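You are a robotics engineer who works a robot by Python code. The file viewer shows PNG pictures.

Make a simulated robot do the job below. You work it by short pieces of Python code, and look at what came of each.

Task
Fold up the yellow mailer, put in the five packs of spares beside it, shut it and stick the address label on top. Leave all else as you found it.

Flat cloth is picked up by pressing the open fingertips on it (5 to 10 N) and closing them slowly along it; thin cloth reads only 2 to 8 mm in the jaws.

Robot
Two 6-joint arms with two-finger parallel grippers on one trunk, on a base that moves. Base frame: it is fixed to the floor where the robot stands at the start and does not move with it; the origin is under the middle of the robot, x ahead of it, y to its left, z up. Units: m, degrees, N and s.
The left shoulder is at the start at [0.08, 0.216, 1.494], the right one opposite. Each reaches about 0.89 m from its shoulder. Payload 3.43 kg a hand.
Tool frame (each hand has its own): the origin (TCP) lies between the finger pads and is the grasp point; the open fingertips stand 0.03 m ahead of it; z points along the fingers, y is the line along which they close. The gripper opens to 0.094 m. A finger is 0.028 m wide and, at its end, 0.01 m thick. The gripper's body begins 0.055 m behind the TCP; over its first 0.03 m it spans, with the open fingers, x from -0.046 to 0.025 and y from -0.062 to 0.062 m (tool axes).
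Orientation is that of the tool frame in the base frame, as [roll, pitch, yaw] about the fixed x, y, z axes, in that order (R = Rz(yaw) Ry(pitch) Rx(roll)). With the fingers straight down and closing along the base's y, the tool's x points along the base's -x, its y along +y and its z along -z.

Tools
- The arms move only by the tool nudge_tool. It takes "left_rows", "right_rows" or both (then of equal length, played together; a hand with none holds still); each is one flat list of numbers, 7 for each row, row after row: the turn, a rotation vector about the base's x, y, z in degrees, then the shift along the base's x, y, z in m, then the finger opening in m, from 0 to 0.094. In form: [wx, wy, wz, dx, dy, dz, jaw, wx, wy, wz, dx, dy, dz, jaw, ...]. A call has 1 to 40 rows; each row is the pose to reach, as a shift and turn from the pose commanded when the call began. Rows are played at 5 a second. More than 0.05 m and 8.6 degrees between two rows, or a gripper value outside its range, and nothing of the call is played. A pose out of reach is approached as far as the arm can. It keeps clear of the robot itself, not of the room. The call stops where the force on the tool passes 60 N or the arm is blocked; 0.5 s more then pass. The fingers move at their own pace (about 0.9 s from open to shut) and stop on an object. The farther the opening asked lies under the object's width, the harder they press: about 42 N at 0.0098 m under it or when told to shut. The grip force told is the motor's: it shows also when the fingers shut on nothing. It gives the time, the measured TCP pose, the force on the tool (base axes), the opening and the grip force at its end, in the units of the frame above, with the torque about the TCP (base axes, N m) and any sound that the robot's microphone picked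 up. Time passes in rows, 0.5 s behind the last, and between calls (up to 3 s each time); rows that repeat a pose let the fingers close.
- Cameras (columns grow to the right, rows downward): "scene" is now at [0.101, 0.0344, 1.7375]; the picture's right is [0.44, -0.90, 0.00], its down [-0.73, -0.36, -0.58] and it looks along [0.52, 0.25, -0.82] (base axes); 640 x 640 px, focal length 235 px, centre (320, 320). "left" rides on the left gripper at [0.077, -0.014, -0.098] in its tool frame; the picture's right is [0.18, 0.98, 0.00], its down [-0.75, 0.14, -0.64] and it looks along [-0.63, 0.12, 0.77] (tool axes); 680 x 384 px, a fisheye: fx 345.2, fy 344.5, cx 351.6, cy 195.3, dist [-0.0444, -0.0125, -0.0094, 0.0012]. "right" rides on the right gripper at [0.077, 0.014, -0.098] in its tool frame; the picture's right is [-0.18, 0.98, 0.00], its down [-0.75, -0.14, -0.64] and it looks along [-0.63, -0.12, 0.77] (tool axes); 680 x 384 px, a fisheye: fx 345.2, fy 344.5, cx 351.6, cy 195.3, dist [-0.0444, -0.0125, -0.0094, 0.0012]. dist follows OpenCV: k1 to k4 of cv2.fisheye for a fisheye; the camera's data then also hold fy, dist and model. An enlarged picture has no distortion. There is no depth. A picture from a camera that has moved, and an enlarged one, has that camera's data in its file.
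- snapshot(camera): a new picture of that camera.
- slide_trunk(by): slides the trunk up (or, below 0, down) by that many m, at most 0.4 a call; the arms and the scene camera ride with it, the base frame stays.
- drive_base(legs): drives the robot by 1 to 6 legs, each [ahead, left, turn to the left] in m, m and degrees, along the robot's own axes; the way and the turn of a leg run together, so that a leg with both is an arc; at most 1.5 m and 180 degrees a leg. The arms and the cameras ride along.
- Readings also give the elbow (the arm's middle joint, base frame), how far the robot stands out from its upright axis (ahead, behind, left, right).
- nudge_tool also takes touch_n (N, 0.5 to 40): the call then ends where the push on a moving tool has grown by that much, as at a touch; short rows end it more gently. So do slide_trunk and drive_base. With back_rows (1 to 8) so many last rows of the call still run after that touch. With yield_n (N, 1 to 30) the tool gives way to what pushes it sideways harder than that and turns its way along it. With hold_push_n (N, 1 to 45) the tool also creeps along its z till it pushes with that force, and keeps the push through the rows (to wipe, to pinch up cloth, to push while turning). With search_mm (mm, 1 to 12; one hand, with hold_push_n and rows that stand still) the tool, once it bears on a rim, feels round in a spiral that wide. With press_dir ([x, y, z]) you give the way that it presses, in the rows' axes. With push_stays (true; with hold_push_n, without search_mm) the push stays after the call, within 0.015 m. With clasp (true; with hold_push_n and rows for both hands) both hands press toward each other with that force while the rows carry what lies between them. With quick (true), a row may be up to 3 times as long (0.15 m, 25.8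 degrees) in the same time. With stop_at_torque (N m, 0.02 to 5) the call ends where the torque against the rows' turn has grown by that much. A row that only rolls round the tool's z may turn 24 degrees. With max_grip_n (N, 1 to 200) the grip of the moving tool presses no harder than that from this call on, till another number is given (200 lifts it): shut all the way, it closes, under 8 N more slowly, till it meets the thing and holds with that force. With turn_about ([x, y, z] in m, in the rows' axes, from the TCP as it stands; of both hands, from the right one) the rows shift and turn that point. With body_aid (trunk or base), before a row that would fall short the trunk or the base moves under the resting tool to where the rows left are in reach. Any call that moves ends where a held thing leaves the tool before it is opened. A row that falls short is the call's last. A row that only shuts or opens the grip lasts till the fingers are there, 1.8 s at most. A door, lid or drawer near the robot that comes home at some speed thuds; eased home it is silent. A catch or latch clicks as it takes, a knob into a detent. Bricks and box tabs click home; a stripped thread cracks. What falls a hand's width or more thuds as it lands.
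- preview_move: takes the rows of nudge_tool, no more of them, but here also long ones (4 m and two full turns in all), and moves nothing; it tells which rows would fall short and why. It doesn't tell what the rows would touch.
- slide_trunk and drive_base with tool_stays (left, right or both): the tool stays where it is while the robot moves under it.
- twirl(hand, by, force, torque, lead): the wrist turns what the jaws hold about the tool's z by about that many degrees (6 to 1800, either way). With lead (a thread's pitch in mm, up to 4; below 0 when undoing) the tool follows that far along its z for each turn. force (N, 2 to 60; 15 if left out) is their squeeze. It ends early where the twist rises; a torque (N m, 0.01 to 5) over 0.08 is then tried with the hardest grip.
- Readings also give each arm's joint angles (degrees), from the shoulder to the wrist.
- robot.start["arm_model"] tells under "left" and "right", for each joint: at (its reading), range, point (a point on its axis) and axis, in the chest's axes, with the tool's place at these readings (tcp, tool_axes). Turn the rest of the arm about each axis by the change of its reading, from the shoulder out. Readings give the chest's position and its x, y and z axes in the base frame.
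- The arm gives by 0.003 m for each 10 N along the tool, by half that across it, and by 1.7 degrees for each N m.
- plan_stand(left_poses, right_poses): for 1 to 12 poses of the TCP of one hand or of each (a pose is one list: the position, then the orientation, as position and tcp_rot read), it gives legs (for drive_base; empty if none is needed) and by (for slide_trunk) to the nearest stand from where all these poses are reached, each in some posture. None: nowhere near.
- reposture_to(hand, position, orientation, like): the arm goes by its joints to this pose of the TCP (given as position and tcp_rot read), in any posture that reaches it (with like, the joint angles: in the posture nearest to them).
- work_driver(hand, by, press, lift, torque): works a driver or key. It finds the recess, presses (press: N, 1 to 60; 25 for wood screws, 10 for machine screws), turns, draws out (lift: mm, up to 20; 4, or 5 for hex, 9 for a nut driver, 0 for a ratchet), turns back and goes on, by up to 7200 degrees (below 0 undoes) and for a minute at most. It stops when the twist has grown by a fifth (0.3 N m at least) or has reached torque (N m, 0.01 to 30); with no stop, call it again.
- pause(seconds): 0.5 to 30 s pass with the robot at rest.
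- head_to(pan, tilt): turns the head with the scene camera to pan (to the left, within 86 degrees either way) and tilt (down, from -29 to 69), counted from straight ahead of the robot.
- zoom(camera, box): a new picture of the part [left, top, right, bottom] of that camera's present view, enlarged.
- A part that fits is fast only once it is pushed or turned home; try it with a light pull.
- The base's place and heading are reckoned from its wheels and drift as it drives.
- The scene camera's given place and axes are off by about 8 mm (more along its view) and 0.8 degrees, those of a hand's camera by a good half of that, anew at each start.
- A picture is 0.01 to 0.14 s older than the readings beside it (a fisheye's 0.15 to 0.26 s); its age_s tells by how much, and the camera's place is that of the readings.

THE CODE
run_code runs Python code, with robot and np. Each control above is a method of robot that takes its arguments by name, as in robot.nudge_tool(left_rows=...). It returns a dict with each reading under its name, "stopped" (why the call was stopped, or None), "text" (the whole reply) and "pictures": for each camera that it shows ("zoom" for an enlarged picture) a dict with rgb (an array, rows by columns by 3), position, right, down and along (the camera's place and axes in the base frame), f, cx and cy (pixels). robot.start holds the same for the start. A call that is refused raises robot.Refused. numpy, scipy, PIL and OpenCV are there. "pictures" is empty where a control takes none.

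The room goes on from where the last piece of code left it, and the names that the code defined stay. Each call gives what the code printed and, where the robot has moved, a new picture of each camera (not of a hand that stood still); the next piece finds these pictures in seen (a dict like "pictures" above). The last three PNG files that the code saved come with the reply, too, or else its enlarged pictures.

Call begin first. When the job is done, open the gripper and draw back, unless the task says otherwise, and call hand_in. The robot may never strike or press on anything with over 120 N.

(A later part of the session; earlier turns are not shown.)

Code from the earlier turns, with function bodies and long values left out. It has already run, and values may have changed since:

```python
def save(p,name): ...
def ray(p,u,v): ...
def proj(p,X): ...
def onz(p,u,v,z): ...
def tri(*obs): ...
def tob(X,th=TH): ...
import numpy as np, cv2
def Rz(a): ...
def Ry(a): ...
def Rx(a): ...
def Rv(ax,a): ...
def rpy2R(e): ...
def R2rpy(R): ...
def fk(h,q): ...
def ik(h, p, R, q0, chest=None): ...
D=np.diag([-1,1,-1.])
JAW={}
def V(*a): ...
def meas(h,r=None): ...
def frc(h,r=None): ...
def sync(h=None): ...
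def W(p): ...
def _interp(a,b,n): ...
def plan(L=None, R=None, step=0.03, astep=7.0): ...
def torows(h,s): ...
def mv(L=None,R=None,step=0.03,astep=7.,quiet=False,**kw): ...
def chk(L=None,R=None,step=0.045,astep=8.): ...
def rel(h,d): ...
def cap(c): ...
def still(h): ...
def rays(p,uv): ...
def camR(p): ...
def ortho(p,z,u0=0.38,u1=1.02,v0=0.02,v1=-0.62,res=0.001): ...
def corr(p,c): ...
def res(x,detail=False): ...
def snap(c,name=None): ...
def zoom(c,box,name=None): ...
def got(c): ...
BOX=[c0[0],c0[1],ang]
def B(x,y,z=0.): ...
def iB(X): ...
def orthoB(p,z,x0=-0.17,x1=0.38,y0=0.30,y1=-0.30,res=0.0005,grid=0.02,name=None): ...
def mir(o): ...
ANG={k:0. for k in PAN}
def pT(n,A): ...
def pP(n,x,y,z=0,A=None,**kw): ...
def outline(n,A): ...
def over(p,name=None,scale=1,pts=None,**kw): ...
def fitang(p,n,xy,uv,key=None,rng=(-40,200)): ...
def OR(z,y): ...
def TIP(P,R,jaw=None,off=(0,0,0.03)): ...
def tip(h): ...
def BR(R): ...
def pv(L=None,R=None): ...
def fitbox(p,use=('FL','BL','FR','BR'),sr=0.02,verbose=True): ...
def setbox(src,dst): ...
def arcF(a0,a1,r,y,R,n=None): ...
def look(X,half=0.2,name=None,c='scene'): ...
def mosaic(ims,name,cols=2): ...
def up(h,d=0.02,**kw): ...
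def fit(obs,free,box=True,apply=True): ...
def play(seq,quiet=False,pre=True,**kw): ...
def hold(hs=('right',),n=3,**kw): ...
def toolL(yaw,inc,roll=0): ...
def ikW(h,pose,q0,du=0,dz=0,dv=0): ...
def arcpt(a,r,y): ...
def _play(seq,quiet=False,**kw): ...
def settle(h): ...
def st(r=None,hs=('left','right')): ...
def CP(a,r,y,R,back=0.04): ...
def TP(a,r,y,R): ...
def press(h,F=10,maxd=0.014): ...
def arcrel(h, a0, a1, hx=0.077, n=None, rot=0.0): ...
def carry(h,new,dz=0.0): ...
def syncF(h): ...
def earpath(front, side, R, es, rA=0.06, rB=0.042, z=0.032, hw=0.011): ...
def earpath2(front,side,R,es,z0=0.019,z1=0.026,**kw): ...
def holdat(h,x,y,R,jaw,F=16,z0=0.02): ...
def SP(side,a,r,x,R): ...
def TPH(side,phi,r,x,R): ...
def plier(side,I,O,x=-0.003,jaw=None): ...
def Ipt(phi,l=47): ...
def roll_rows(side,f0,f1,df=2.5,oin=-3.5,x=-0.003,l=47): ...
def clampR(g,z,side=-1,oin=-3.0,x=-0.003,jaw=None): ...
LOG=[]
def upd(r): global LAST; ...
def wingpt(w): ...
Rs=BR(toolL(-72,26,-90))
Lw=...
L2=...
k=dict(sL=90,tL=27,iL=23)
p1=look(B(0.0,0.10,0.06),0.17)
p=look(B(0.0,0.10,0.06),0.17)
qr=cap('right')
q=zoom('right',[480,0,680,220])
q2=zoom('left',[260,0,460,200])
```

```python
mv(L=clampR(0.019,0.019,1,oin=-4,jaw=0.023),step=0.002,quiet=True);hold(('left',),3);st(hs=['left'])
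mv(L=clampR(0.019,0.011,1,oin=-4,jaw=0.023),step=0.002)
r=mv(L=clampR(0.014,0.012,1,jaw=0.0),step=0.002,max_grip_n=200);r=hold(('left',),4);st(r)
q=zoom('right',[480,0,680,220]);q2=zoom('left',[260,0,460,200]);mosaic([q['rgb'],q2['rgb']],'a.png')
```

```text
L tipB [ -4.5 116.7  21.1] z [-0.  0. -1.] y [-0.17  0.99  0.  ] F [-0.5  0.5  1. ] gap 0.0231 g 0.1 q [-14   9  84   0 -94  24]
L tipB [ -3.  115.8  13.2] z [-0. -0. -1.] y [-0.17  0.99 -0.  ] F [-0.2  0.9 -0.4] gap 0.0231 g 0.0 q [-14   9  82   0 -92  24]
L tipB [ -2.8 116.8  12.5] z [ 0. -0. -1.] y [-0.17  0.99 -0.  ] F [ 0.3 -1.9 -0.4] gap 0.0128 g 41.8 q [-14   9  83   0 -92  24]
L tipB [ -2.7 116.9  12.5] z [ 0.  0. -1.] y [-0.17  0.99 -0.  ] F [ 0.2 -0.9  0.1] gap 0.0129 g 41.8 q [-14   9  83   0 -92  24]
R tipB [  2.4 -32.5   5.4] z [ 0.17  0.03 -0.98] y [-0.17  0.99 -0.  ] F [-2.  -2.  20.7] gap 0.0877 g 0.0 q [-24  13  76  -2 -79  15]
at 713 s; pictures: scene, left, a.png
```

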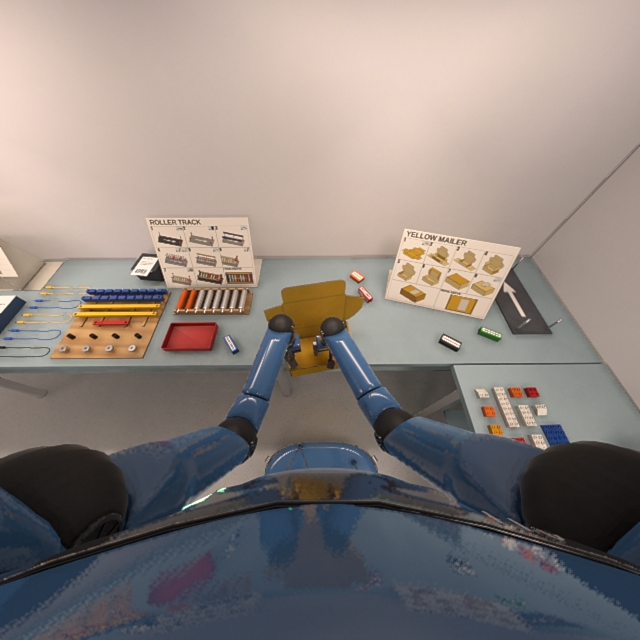

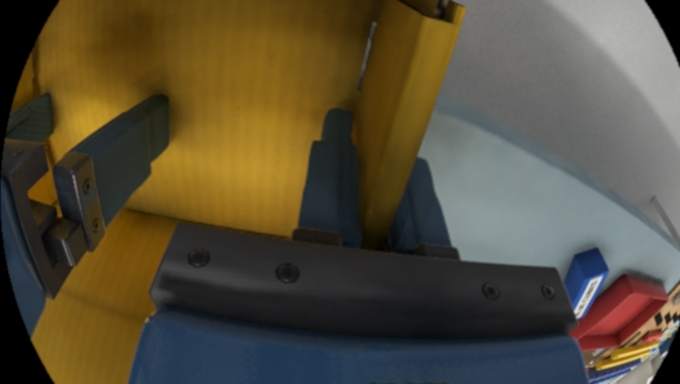

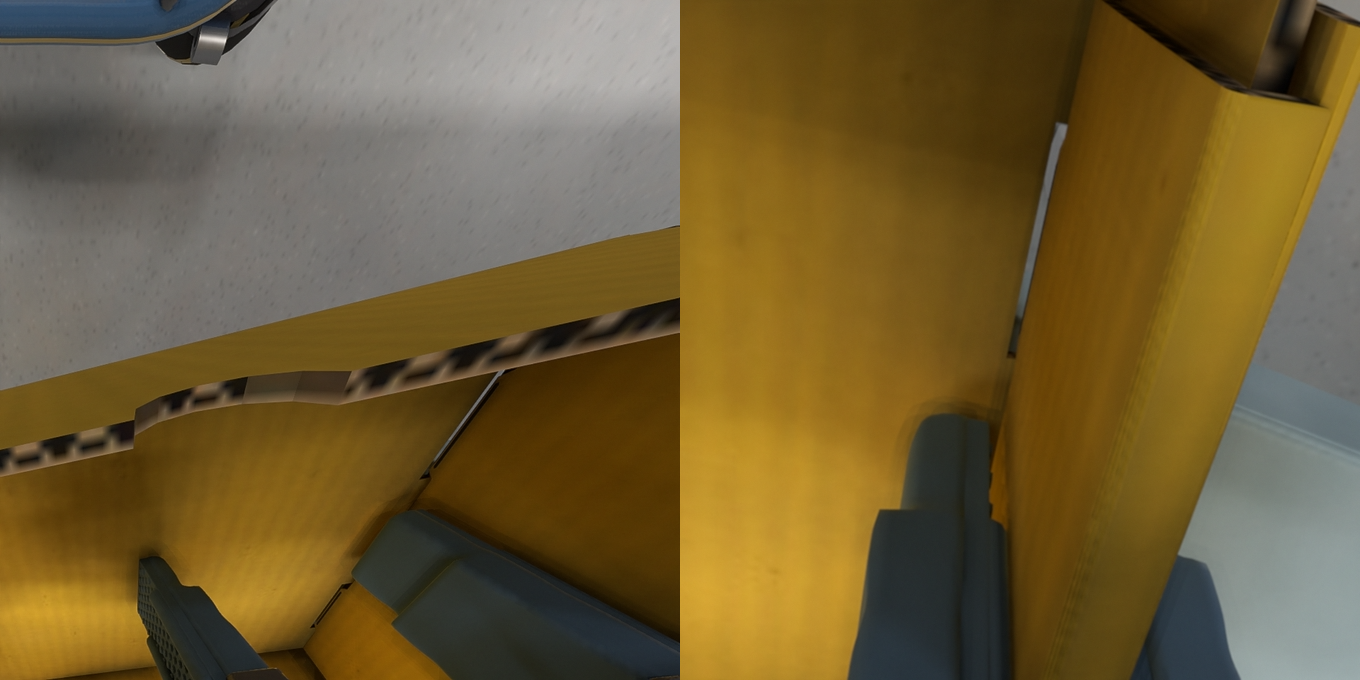

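```python
for g in (0.018,0.026,0.04):
    r=mv(L=clampR(g,0.013,1,oin=-3-(g-0.0125)*450),step=0.002,quiet=True);r=hold(('left',),2)
st(r,['left'])
mv(L=[TIP(B(-0.005,0.118,0.10),BR(Ry(-8)@D)),TIP(B(-0.03,0.23,0.12),BR(Rx(-25)@Ry(-10)@D))],step=0.012)
ks=set()
for t in LOG:
    for l in t.split('\n'): ks.add(l.split(':')[0][:40])
print(ks)
q=zoom('right',[590,20,680,200]);q2=zoom('right',[140,30,300,230]);p=look(B(0,0,0.03),0.2);mosaic([q['rgb'],q2['rgb'],p['rgb']],'a.png')
```

```text
L tipB [ -3.6 117.   13.2] z [-0.  0. -1.] y [-0.17  0.99  0.  ] F [ 0.3 -0.5  0. ] gap 0.0396 g 0.1 q [-14   9  83   0 -92  24]
L tipB [-31.  232.3 121. ] z [ 0.25 -0.38 -0.89] y [-0.16  0.89 -0.43] F [ 0.5 -0.2  0. ] gap 0.0396 g 0.1 q [  18   -6  115   26 -101    1]
{'stopped in row 10 (right hand)', 'left_wrist_force', 'left_mean force', 'left_elbow', 'right_position', 'stands out', 'right_finger_gap', "left joints allow a turn about the tool'", 'stopped in row 20 (left hand)', 'left_finger_gap', 'left_position', 'right_tcp_rot', 'time', 'right_moment', 'right_elbow', 'left_gripper_force', 'left_tcp_rot', 'chest position', 'chest axes', 'right_wrist_force', 'right joints allow a turn about the tool', 'right_mean force', 'left_joint angles', 'trunk travel left (down, up)', 'right_joint angles', 'robot x, y, heading', 'left_moment', 'head pan, tilt', 'right_gripper_force'}
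at 721 s; pictures: scene, left, a.png
```

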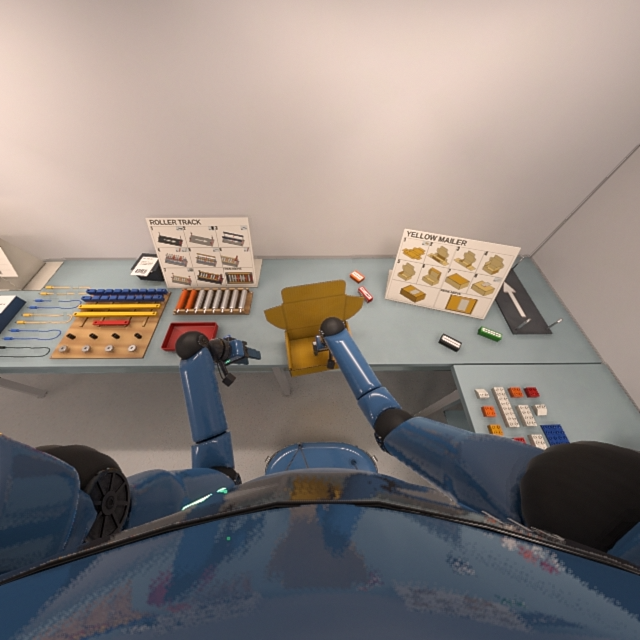

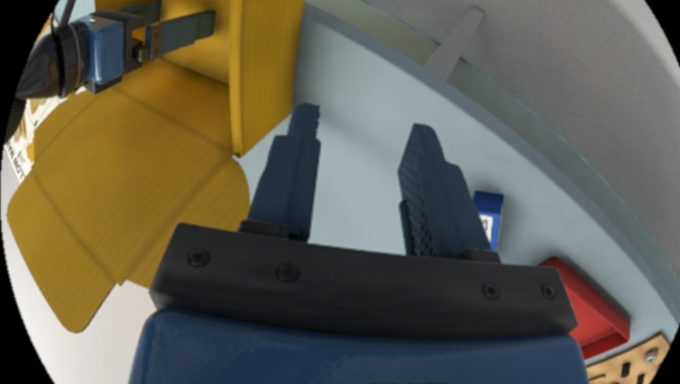

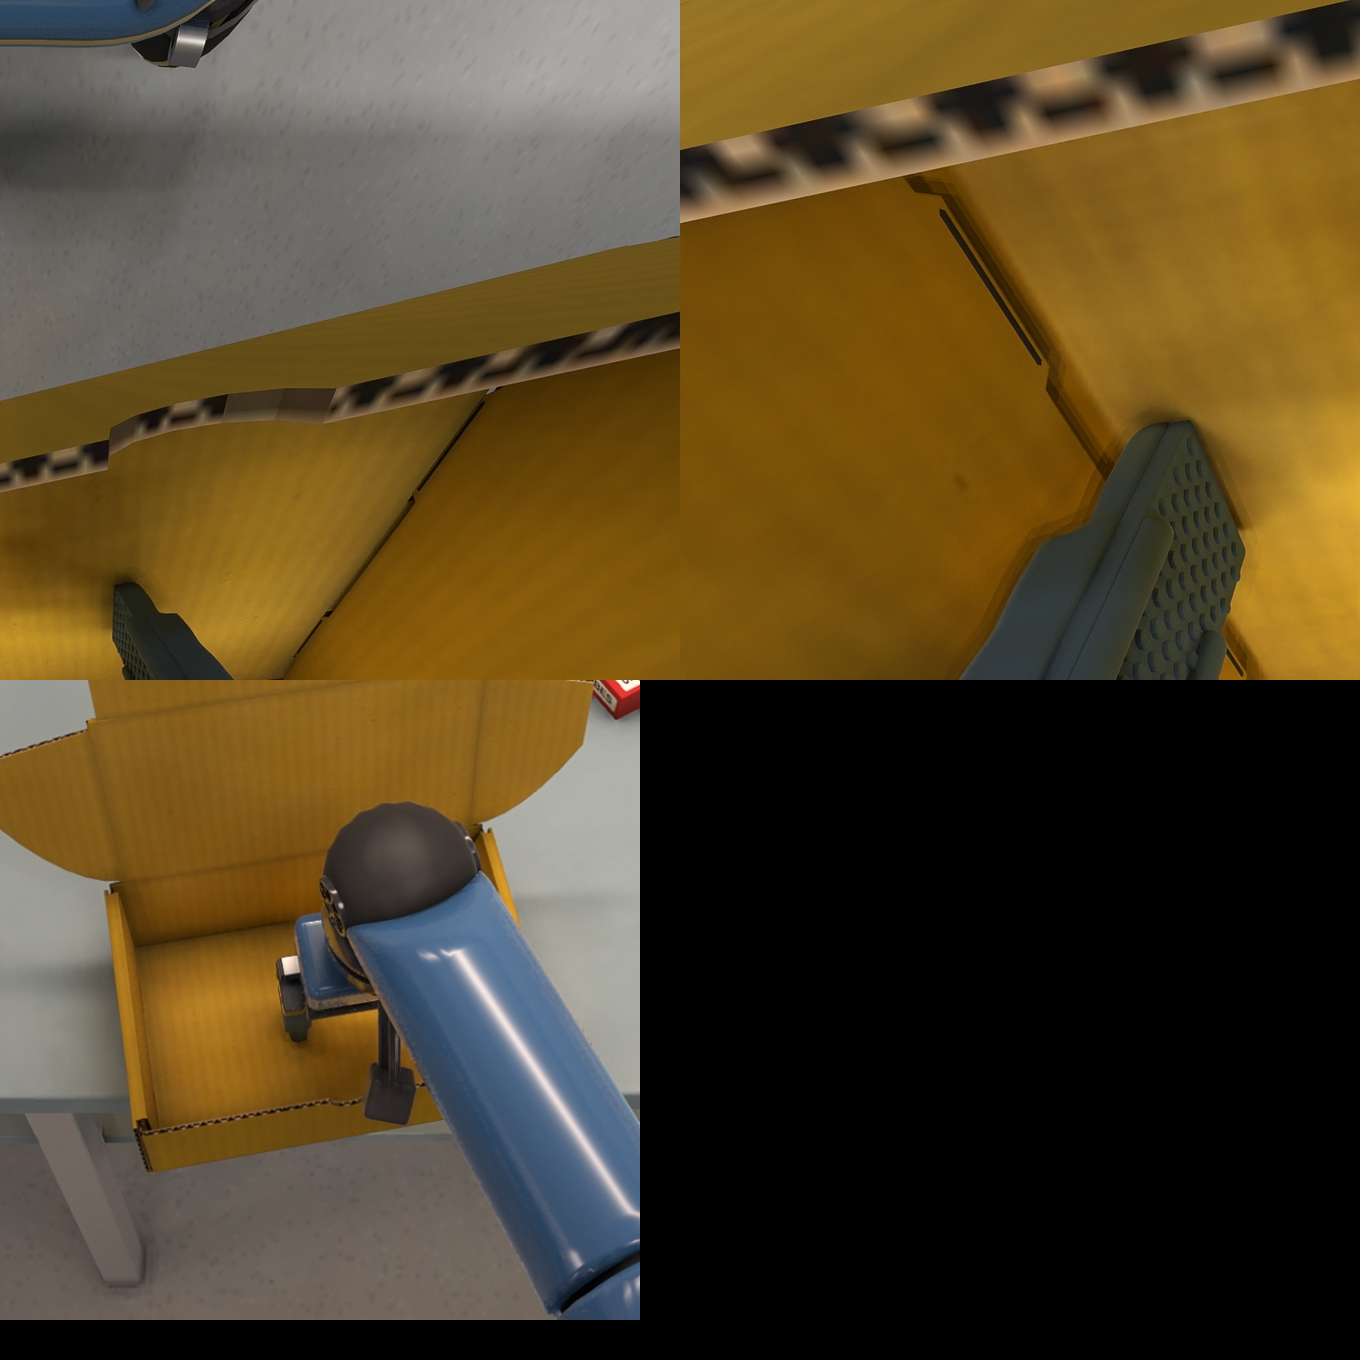

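```python
ANG.update(sL=90,tL=90,iL=90,eFL=90,eBL=90)
up('right',0.03)
p=look(B(0,0,0.03),0.2)
mv(R=[TIP(B(-0.01,-0.03,0.10),BR(Ry(-8)@D)),TIP(B(-0.02,-0.05,0.10),BR(Ry(-8)@Rx(-5)@Rz(-75)@D),0.094)],step=0.02);hold(('right',),2)
q=cap('right');qz=zoom('right',[230,0,480,200])
mosaic([over(p),qz['rgb'],over(q),over(qz)],'a.png')
```

```text
R tipB [-19.4 -50.4 101. ] z [ 0.15 -0.07 -0.99] y [0.9  0.42 0.11] F [ 0.4  0.  -0.7] gap 0.0936 g 0.1 q [ -25   11   96   -7 -100   89]
at 726 s; pictures: scene, right, a.png
```

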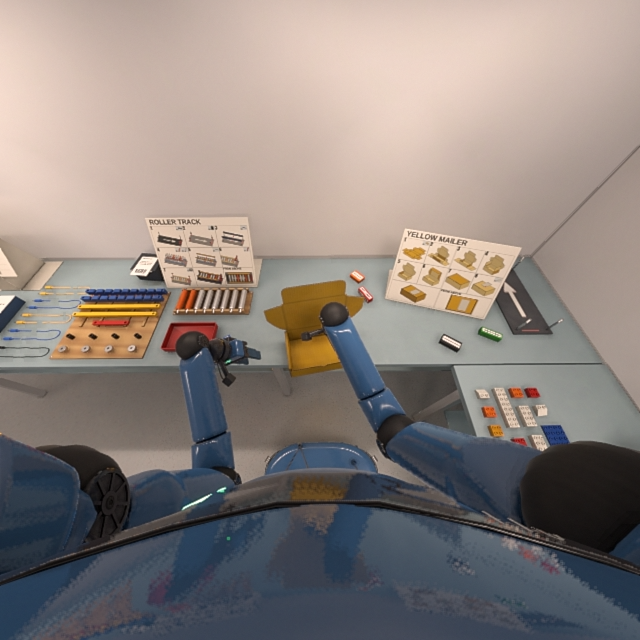

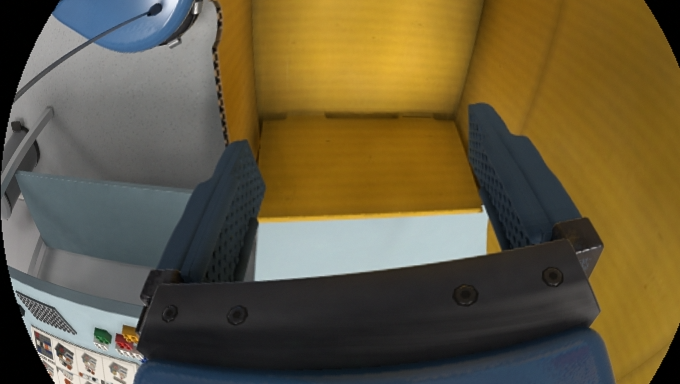

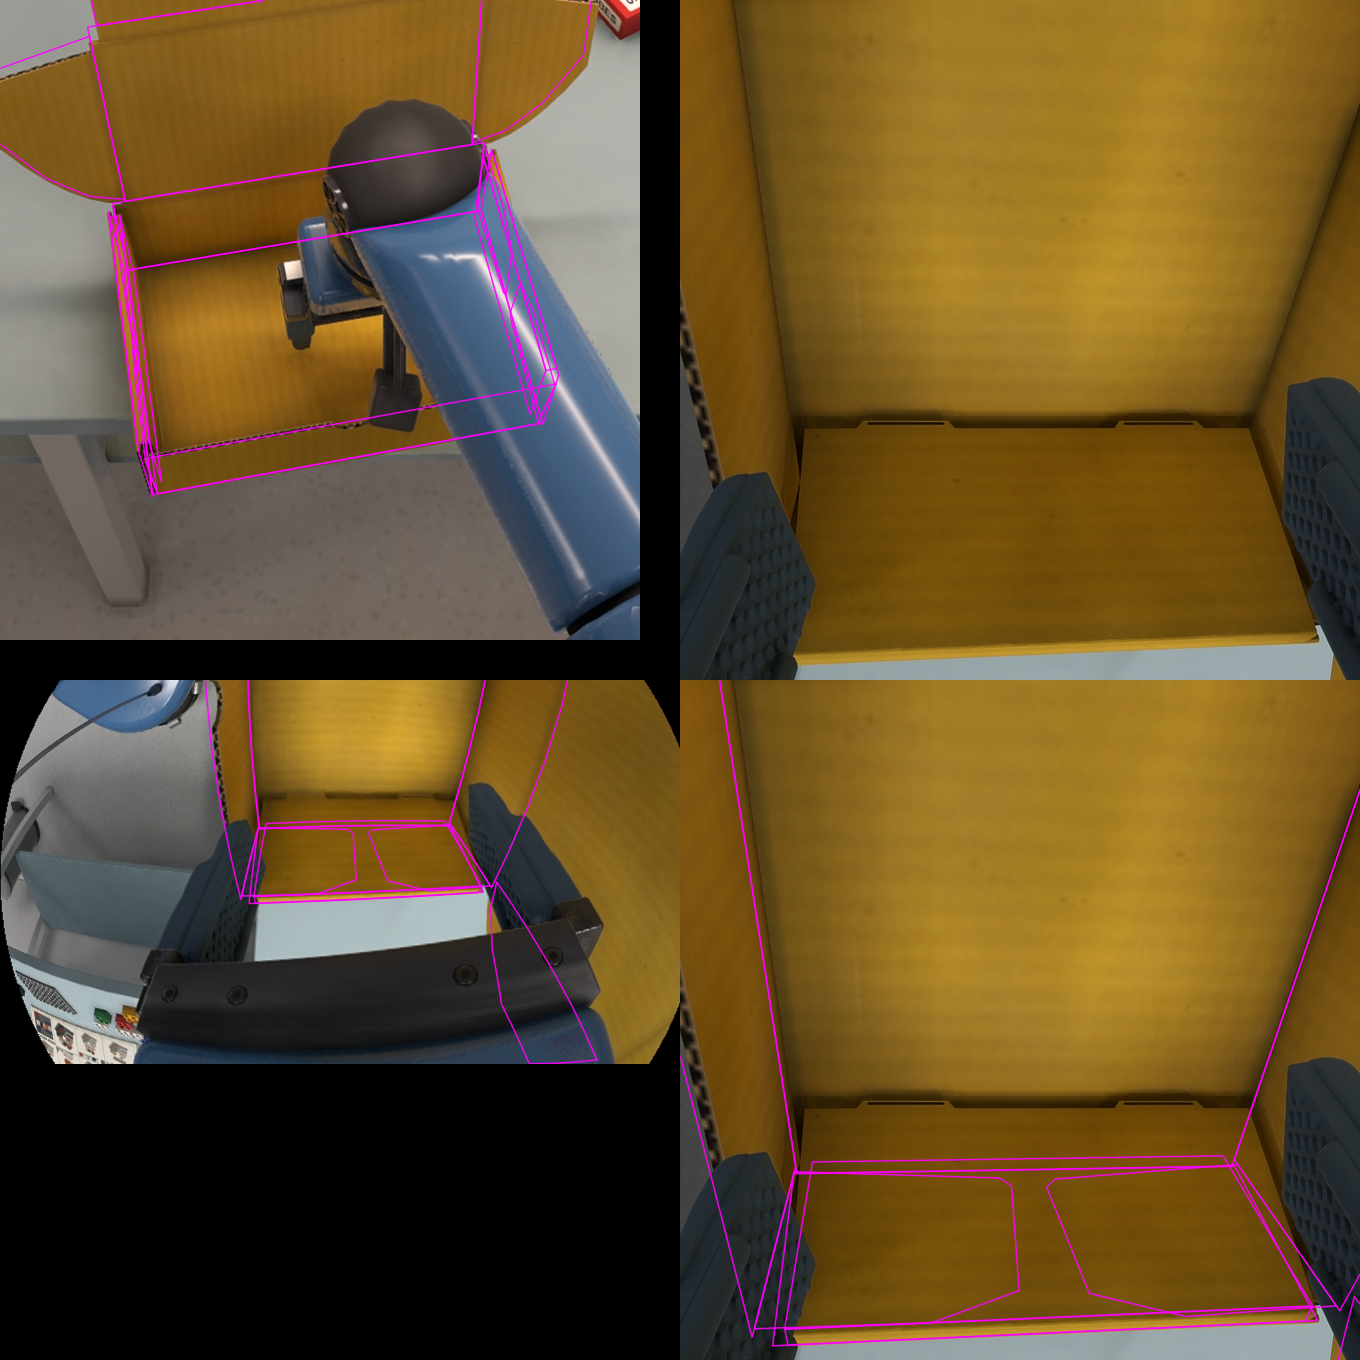

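```python
fit([(p,'floor',(-77,121),(152,494)),(p,'sL',(-78,196.5),(137,450)),(p,'sL',(78,196.5),(110,211)),(p,'sR',(78,-196.5),(492,150))],[])
mv(R=[TIP(B(-0.003,-0.098,0.10),BR(Ry(-8)@D),0.06),clampR(0.06,0.10,oin=-7),clampR(0.06,0.013,oin=-7)],step=0.012)
for g,j,o in ((0.045,0.045,-4),(0.036,0.036,-3),(0.031,0.029,-3),(0.026,0.022,-3),(0.020,0.013,-3),(0.014,0.0,-3)):
    r=mv(R=clampR(g,0.012,oin=o,jaw=j),step=0.002,quiet=True,max_grip_n=200);r=hold(('right',),2);st(r,['right'])
r=hold(('right',),10);st(r,['right'])
q=zoom('right',[240,0,440,200],'a.png')
```

```text
BOX [ 0.5432 -0.3006  9.632 ] {} res [0.4 0.5 0.8 0.6]
R tipB [ -1.3 -97.4  11.9] z [ 0. -0. -1.] y [-0.17  0.99 -0.  ] F [ 0.1  0.  -0.2] gap 0.0599 g 0.0 q [-16  16  73   0 -89   5]
R tipB [  -1.4 -102.2   12.4] z [ 0. -0. -1.] y [-0.17  0.99 -0.  ] F [-0.2 -0.7 -0.2] gap 0.0448 g 0.1 q [-15  16  73   0 -89   5]
R tipB [  -2.2 -105.2   12.9] z [ 0. -0. -1.] y [-0.17  0.99 -0.  ] F [-0.6  0.1  0.1] gap 0.036 g 0.2 q [-15  16  73   0 -90   4]
R tipB [  -2.3 -109.9   11.8] z [ 0. -0. -1.] y [-0.17  0.99 -0.  ] F [1.  0.2 0.3] gap 0.0288 g 0.4 q [-14  16  73   0 -89   4]
R tipB [  -3.1 -111.7   13.1] z [ 0. -0. -1.] y [-0.17  0.99 -0.  ] F [0.4 0.1 0. ] gap 0.022 g 0.0 q [-14  16  73   0 -89   4]
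R tipB [  -2.6 -113.6   12. ] z [ 0. -0. -1.] y [-0.17  0.99 -0.  ] F [0.7 0.5 0.8] gap 0.0141 g 4.9 q [-13  16  73   0 -89   3]
R tipB [  -2.1 -117.9   12.3] z [ 0. -0. -1.] y [-0.17  0.99 -0.  ] F [0.  0.  0.3] gap 0.0127 g 39.1 q [-13  16  73   0 -89   3]
R tipB [  -2.1 -117.8   12.3] z [ 0. -0. -1.] y [-0.17  0.99 -0.  ] F [ 0.4 -0.2  1.2] gap 0.0127 g 38.9 q [-13  16  73   0 -89   3]
at 741 s; pictures: scene, right, a.png
```

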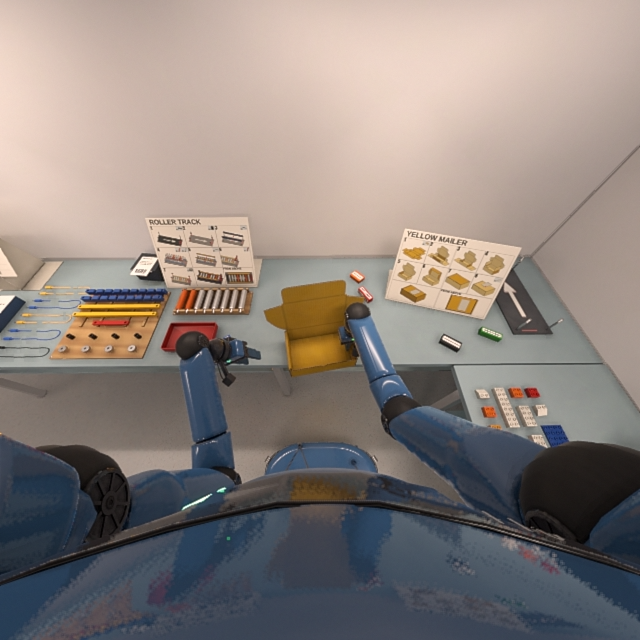

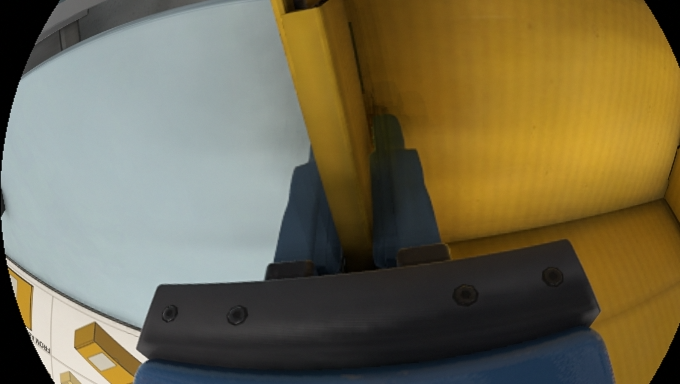

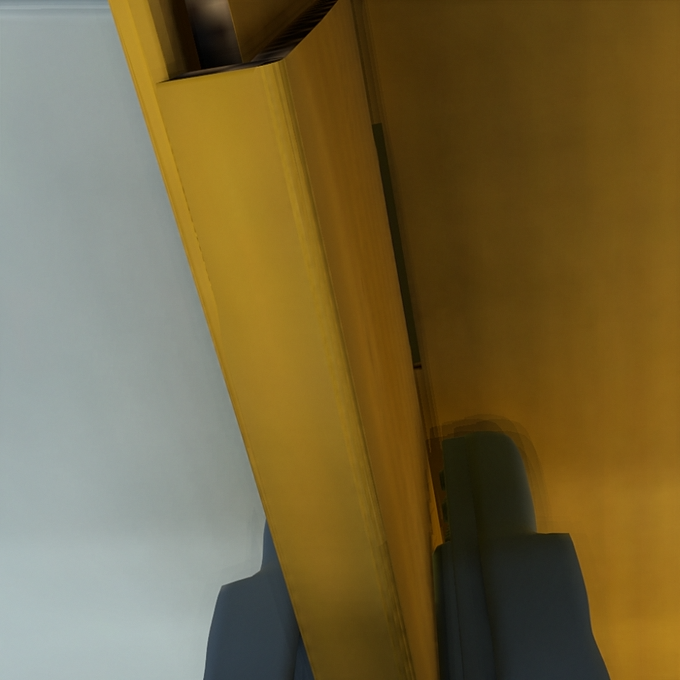

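```python
Rv_=BR(Ry(-10)@Rx(-8)@Rz(-90)@D)
Lw=[TIP(B(-0.025,0.15,0.11),BR(Ry(-12)@Rx(-15)@Rz(-50)@D),0.094),TIP(B(-0.012,0.02,0.095),Rv_)]
chk(L=Lw);mv(L=Lw,step=0.02);hold(('left',),2)
def zat(c,X,half):
    s=snap(c);u=proj(s,X)[0];d=np.linalg.norm(np.array(X)-s['position']);h=half/d*s['f'];H,Wd=s['rgb'].shape[:2]
    return zoom(c,[max(0,u[0]-h),max(0,u[1]-h),min(Wd,u[0]+h),min(H,u[1]+h)])
def band(p,X,h=110):
    v=int(proj(p,X)[0][1]);return p['rgb'][max(0,v-h):v+h]
a=zat('left',B(0,-0.112,0.004),0.08)
for g in (0.017,0.026,0.04):
    r=mv(R=clampR(g,0.012,oin=-3-(g-0.0125)*450),step=0.002,quiet=True);r=hold(('right',),2)
mv(R=TIP(B(-0.0,-0.117,0.095),BR(D)),step=0.01);hold(('right',),2)
b=zat('left',B(0,-0.112,0.004),0.08)
mosaic([a['rgb'],b['rgb']],'a.png')
```

```text
left 14 bad [] qend [-25.   8.  98.   1. -94. -55.] min [ -25.   -6.   98.    1. -100.  -55.] max [ 15.   8. 115.  25. -94.  -3.] maxstep 5.0
L tipB [-12.8  20.   95. ] z [ 0.2  -0.11 -0.97] y [0.97 0.17 0.18] F [-0.6 -0.3  0.6] gap 0.0933 g 0.0 q [-25   8  99   1 -94 -55]
R tipB [  -0.4 -116.8   96.3] z [ 0. -0. -1.] y [-0.17  0.99 -0.  ] F [0.  0.5 0.8] gap 0.0397 g 0.2 q [ -13   17   88    0 -104    3]
at 753 s; pictures: scene, right, left, a.png
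```

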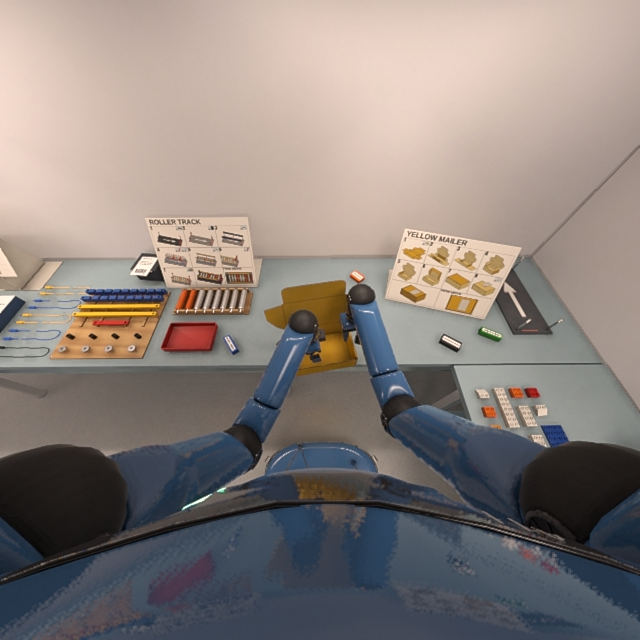

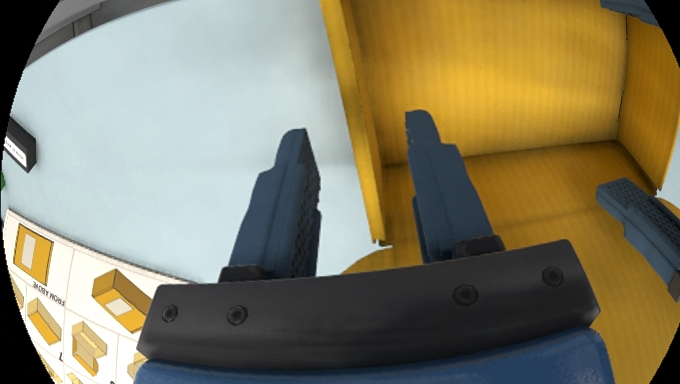

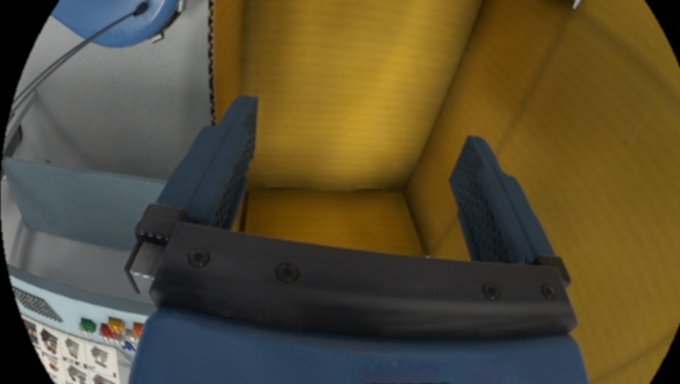

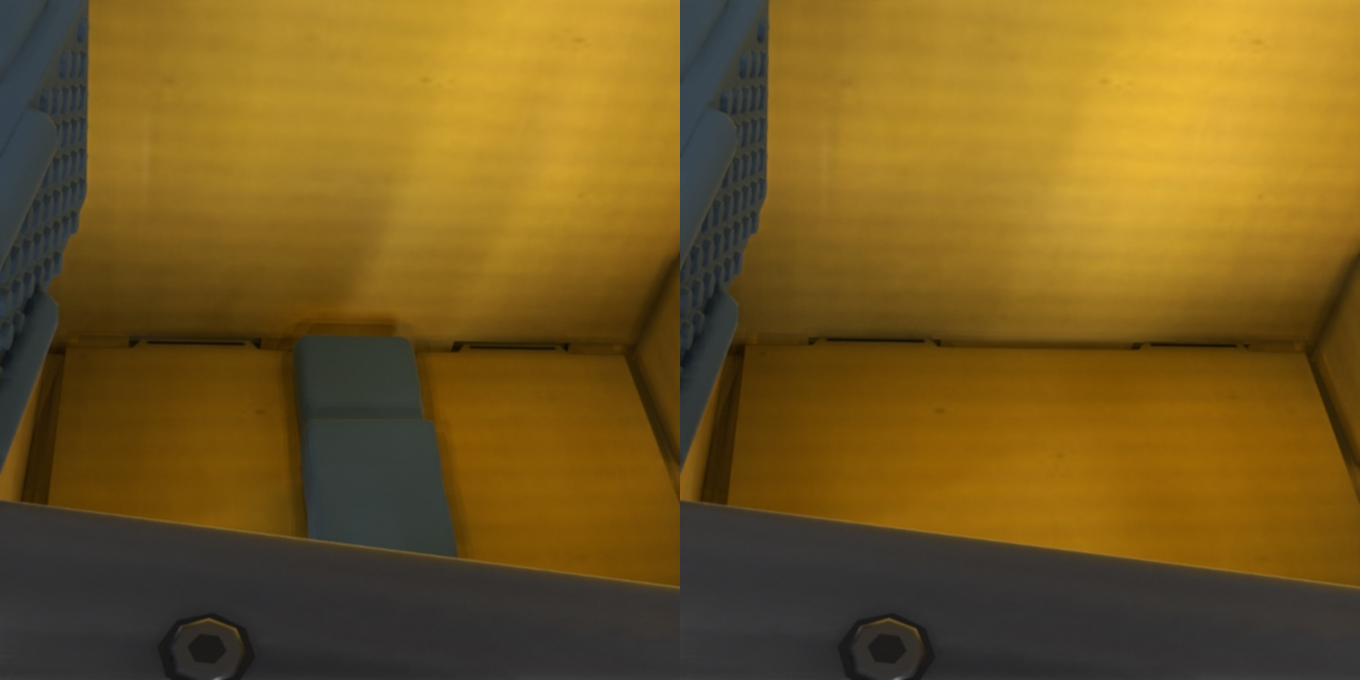

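```python
mv(R=TIP(B(0.0,-0.1085,0.095),BR(D),0.0),step=0.004,quiet=True);hold(('right',),4)
for z in np.arange(0.084,0.070,-0.0015):
    r=mv(R=TIP(B(0.0,-0.1085,z),BR(D)),step=0.003,quiet=True,pre=False);r=hold(('right',),2);print(round(z,4),end=' ');st(r,['right'])
    if frc('right')[2]>20: break
a=zat('left',B(0,-0.112,0.004),0.08);q=zoom('right',[240,0,440,200])
mosaic([a['rgb'],q['rgb']],'a.png')
```

```text
0.084 R tipB [   0.1 -107.    84.5] z [ 0. -0. -1.] y [-0.17  0.99 -0.  ] F [0.6 0.1 0. ] gap 0.0 g 33.2 q [ -14   17   86    0 -102    4]
0.0825 R tipB [   1.  -107.9   82. ] z [ 0. -0. -1.] y [-0.17  0.99 -0.  ] F [ 0.  -0.2  0.1] gap 0.0 g 32.6 q [ -14   17   85    0 -102    4]
0.081 R tipB [   0.1 -109.3   81.6] z [ 0. -0. -1.] y [-0.17  0.99 -0.  ] F [-0.2  0.8  1. ] gap 0.0 g 32.6 q [ -14   17   85    0 -102    4]
0.0795 R tipB [   0.1 -109.3   81.1] z [ 0. -0. -1.] y [-0.17  0.99 -0.  ] F [-1.4  0.5  2.4] gap 0.0 g 32.4 q [ -14   17   85    0 -102    4]
0.078 R tipB [   0.6 -109.2   81.7] z [ 0. -0. -1.] y [-0.17  0.99 -0.  ] F [-1.5 -0.6  4.7] gap 0.0 g 32.9 q [ -14   17   85    0 -102    4]
0.0765 R tipB [   0.6 -109.3   81.3] z [ 0. -0. -1.] y [-0.17  0.99 -0.  ] F [-0.8 -1.2  5.9] gap 0.0 g 32.6 q [ -14   17   85    0 -102    4]
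0.075 R tipB [  -0.3 -108.4   80.2] z [ 0. -0. -1.] y [-0.17  0.99 -0.  ] F [-0.8 -2.2  8.8] gap 0.0 g 32.8 q [ -14   17   84    0 -101    4]
0.0735 R tipB [  -0.2 -108.7   80. ] z [ 0. -0. -1.] y [-0.17  0.99 -0.  ] F [-0.7 -1.  10.8] gap 0.0 g 32.4 q [ -14   17   84    0 -101    4]
0.072 R tipB [   1.2 -108.5   79.5] z [ 0.   -0.01 -1.  ] y [-0.17  0.99 -0.01] F [-2.  -2.6 14.7] gap 0.0 g 33.5 q [ -14   17   84    0 -101    4]
0.0705 R tipB [   1.2 -108.7   79.3] z [ 0.   -0.01 -1.  ] y [-0.17  0.99 -0.01] F [-1.5 -2.  17. ] gap 0.0 g 32.4 q [ -14   17   84    0 -101    4]
at 765 s; pictures: scene, right, a.png
```

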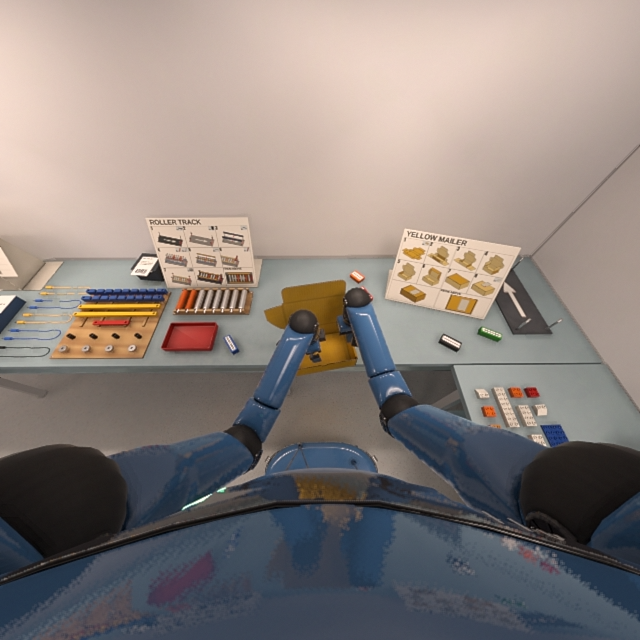

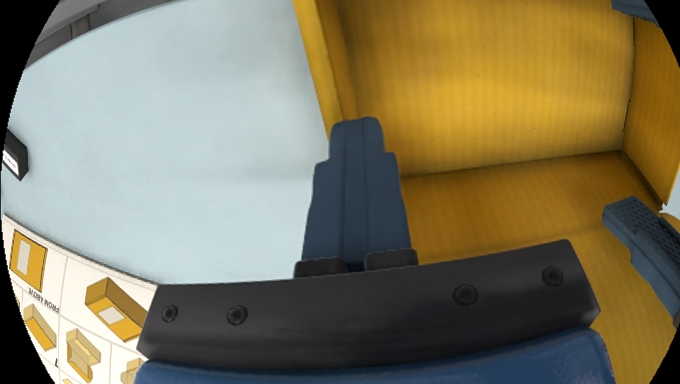

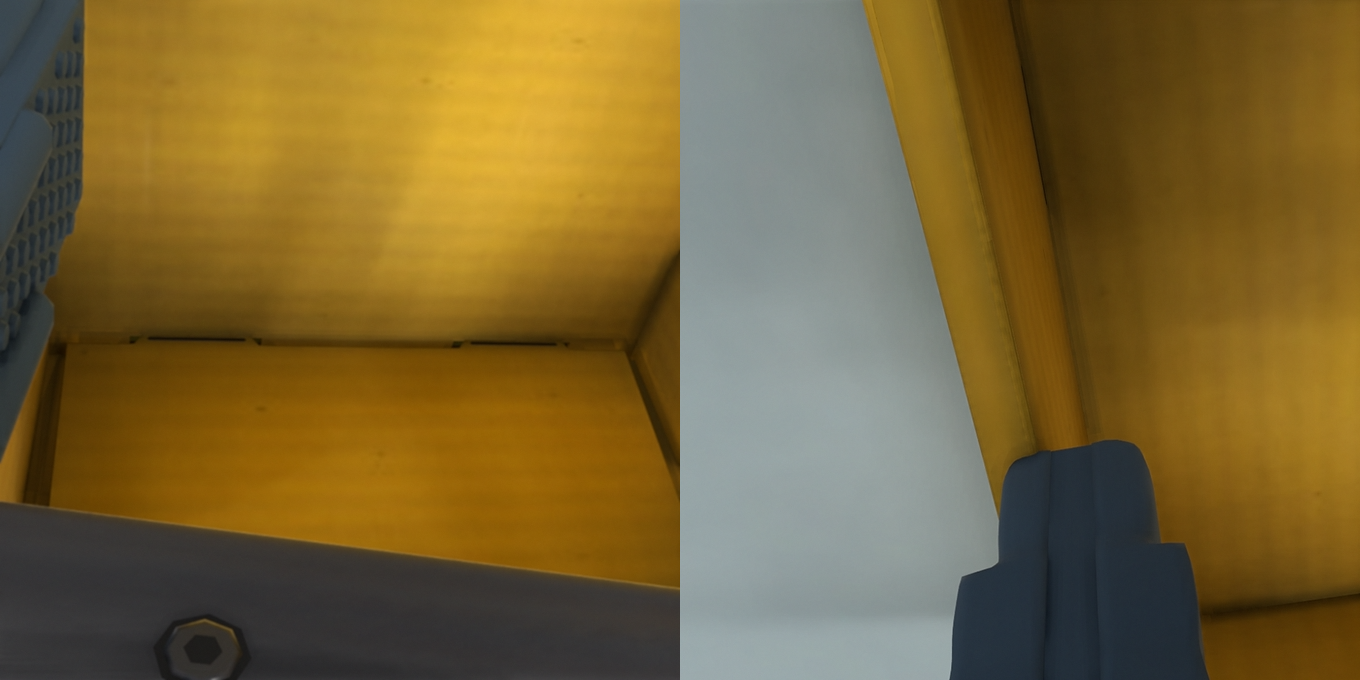

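```python
ims=[]
def tabpic(c,X): 
    z=zat(c,X,0.035);return z['rgb'][250:430].copy()
Xt=B(-0.0405,-0.112,0.004)
ims.append(tabpic('left',Xt))
for z in (0.068,0.066,0.064):
    r=mv(R=TIP(B(0.0,-0.1085,z),BR(D)),step=0.003,quiet=True,pre=False);r=hold(('right',),2);print(round(z,4),end=' ');st(r,['right'])
    if frc('right')[2]>27: break
hold(('right',),10)
ims.append(tabpic('left',Xt))
mv(R=TIP(B(0.0,-0.1085,0.09),BR(D)),step=0.003);hold(('right',),5)
ims.append(tabpic('left',Xt))
mosaic(ims,'a.png',cols=1)
```

```text
0.068 R tipB [  -0.1 -109.5   77.8] z [ 0. -0. -1.] y [-0.17  0.99 -0.01] F [-0.5 -1.7 20.4] gap 0.0 g 32.4 q [ -14   17   84    0 -101    4]
0.066 R tipB [  -0.  -109.5   77.4] z [ 0.   -0.01 -1.  ] y [-0.17  0.99 -0.01] F [-2.1 -1.9 24.1] gap 0.0 g 32.9 q [ -14   17   84    0 -101    4]
0.064 R tipB [   1.1 -109.    77.9] z [ 0.   -0.01 -1.  ] y [-0.17  0.99 -0.01] F [-0.7 -1.7 27. ] gap 0.0 g 33.2 q [ -14   17   84    0 -101    4]
R tipB [   0.4 -108.4   90.6] z [ 0.  0. -1.] y [-0.17  0.99  0.  ] F [-0.3 -0.7 -0.3] gap 0.0 g 32.4 q [ -14   17   86    0 -103    4]
at 773 s; pictures: scene, right, a.png
```

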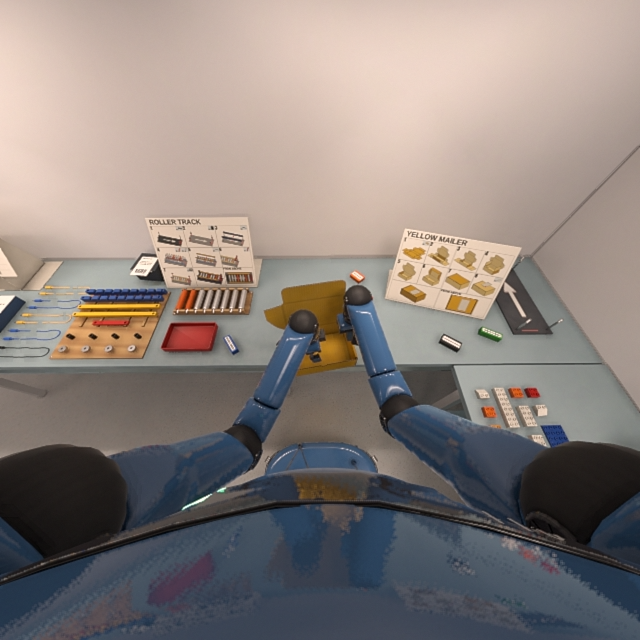

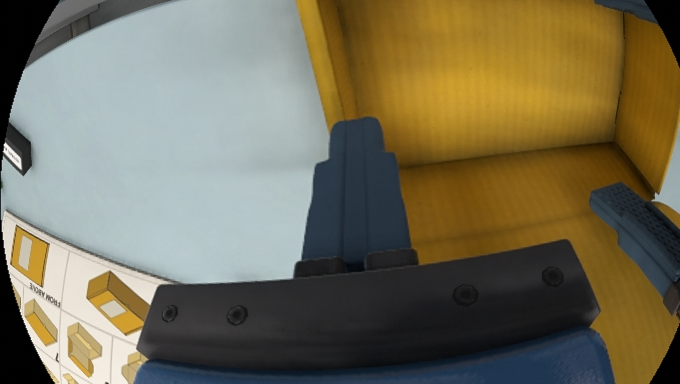

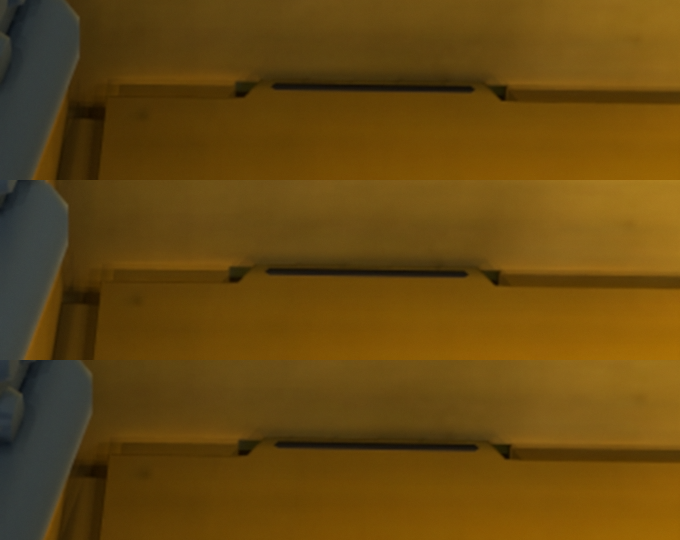

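```python
print([l for t in LOG for l in t.split('\n') if any(w in l.lower() for w in ('sound','click','heard','thud'))])
ims=[tabpic('left',Xt)]
yy=-0.1052
mv(R=TIP(B(0.0,yy,0.086),BR(D)),step=0.003,quiet=True);hold(('right',),2)
for z in np.arange(0.082,0.064,-0.002):
    r=mv(R=TIP(B(0.0,yy,z),BR(D)),step=0.003,quiet=True,pre=False);r=hold(('right',),2);print(round(z,4),end=' ');st(r,['right'])
    if frc('right')[2]>22: break
hold(('right',),8)
ims.append(tabpic('left',Xt));q=zoom('right',[280,40,420,180])
mv(R=TIP(B(0.0,yy,0.09),BR(D)),step=0.003);hold(('right',),5)
ims.append(tabpic('left',Xt))
mosaic([np.vstack(ims),q['rgb']],'a.png')
```

```text
[]
0.082 R tipB [   0.4 -104.3   81.4] z [ 0.  0. -1.] y [-0.17  0.99  0.  ] F [ 0.1  0.2 -0.8] gap 0.0 g 33.0 q [ -14   17   85    0 -102    4]
0.08 R tipB [   0.5 -103.8   79.9] z [ 0.  0. -1.] y [-0.17  0.99  0.  ] F [0.  0.1 0.8] gap 0.0 g 32.5 q [ -14   17   85    0 -102    4]
0.078 R tipB [   0.  -103.8   80.9] z [ 0.  0. -1.] y [-0.17  0.99  0.  ] F [-0.6 -1.2  2.2] gap 0.0 g 32.5 q [ -15   17   85    0 -101    4]
0.076 R tipB [   0.3 -104.2   78. ] z [ 0.  0. -1.] y [-0.17  0.99  0.  ] F [-0.5  0.2  0.7] gap 0.0 g 32.7 q [ -15   17   84    0 -101    4]
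0.074 R tipB [   0.9 -104.6   73.9] z [ 0.  0. -1.] y [-0.17  0.99  0.  ] F [-0.5  0.9  0.8] gap 0.0 g 32.6 q [ -14   17   84    0 -100    4]
0.072 R tipB [   1.  -105.8   73. ] z [ 0.  0. -1.] y [-0.17  0.99  0.  ] F [-0.9 -0.5  0.1] gap 0.0 g 33.0 q [ -14   17   84    0 -100    4]
0.07 R tipB [   1.2 -105.2   70.4] z [ 0.  0. -1.] y [-0.17  0.99  0.  ] F [-0.2  1.  -0.3] gap 0.0 g 32.7 q [ -14   17   83    0 -100    4]
0.068 R tipB [   0.8 -105.4   68.9] z [ 0.  0. -1.] y [-0.17  0.99  0.  ] F [0.3 0.4 0.2] gap 0.0 g 32.9 q [-14  17  83   0 -99   4]
0.066 R tipB [   1.2 -104.6   65.8] z [ 0.  0. -1.] y [-0.17  0.99  0.  ] F [-0.1  0.8  0.5] gap 0.0 g 32.6 q [-14  17  82   0 -99   4]
R tipB [   1.2 -106.5   91.1] z [ 0.  0. -1.] y [-0.17  0.99  0.  ] F [ 1.1  0.5 -0.1] gap 0.0 g 32.6 q [ -14   17   86    0 -103    4]
at 789 s; pictures: scene, a.png
```

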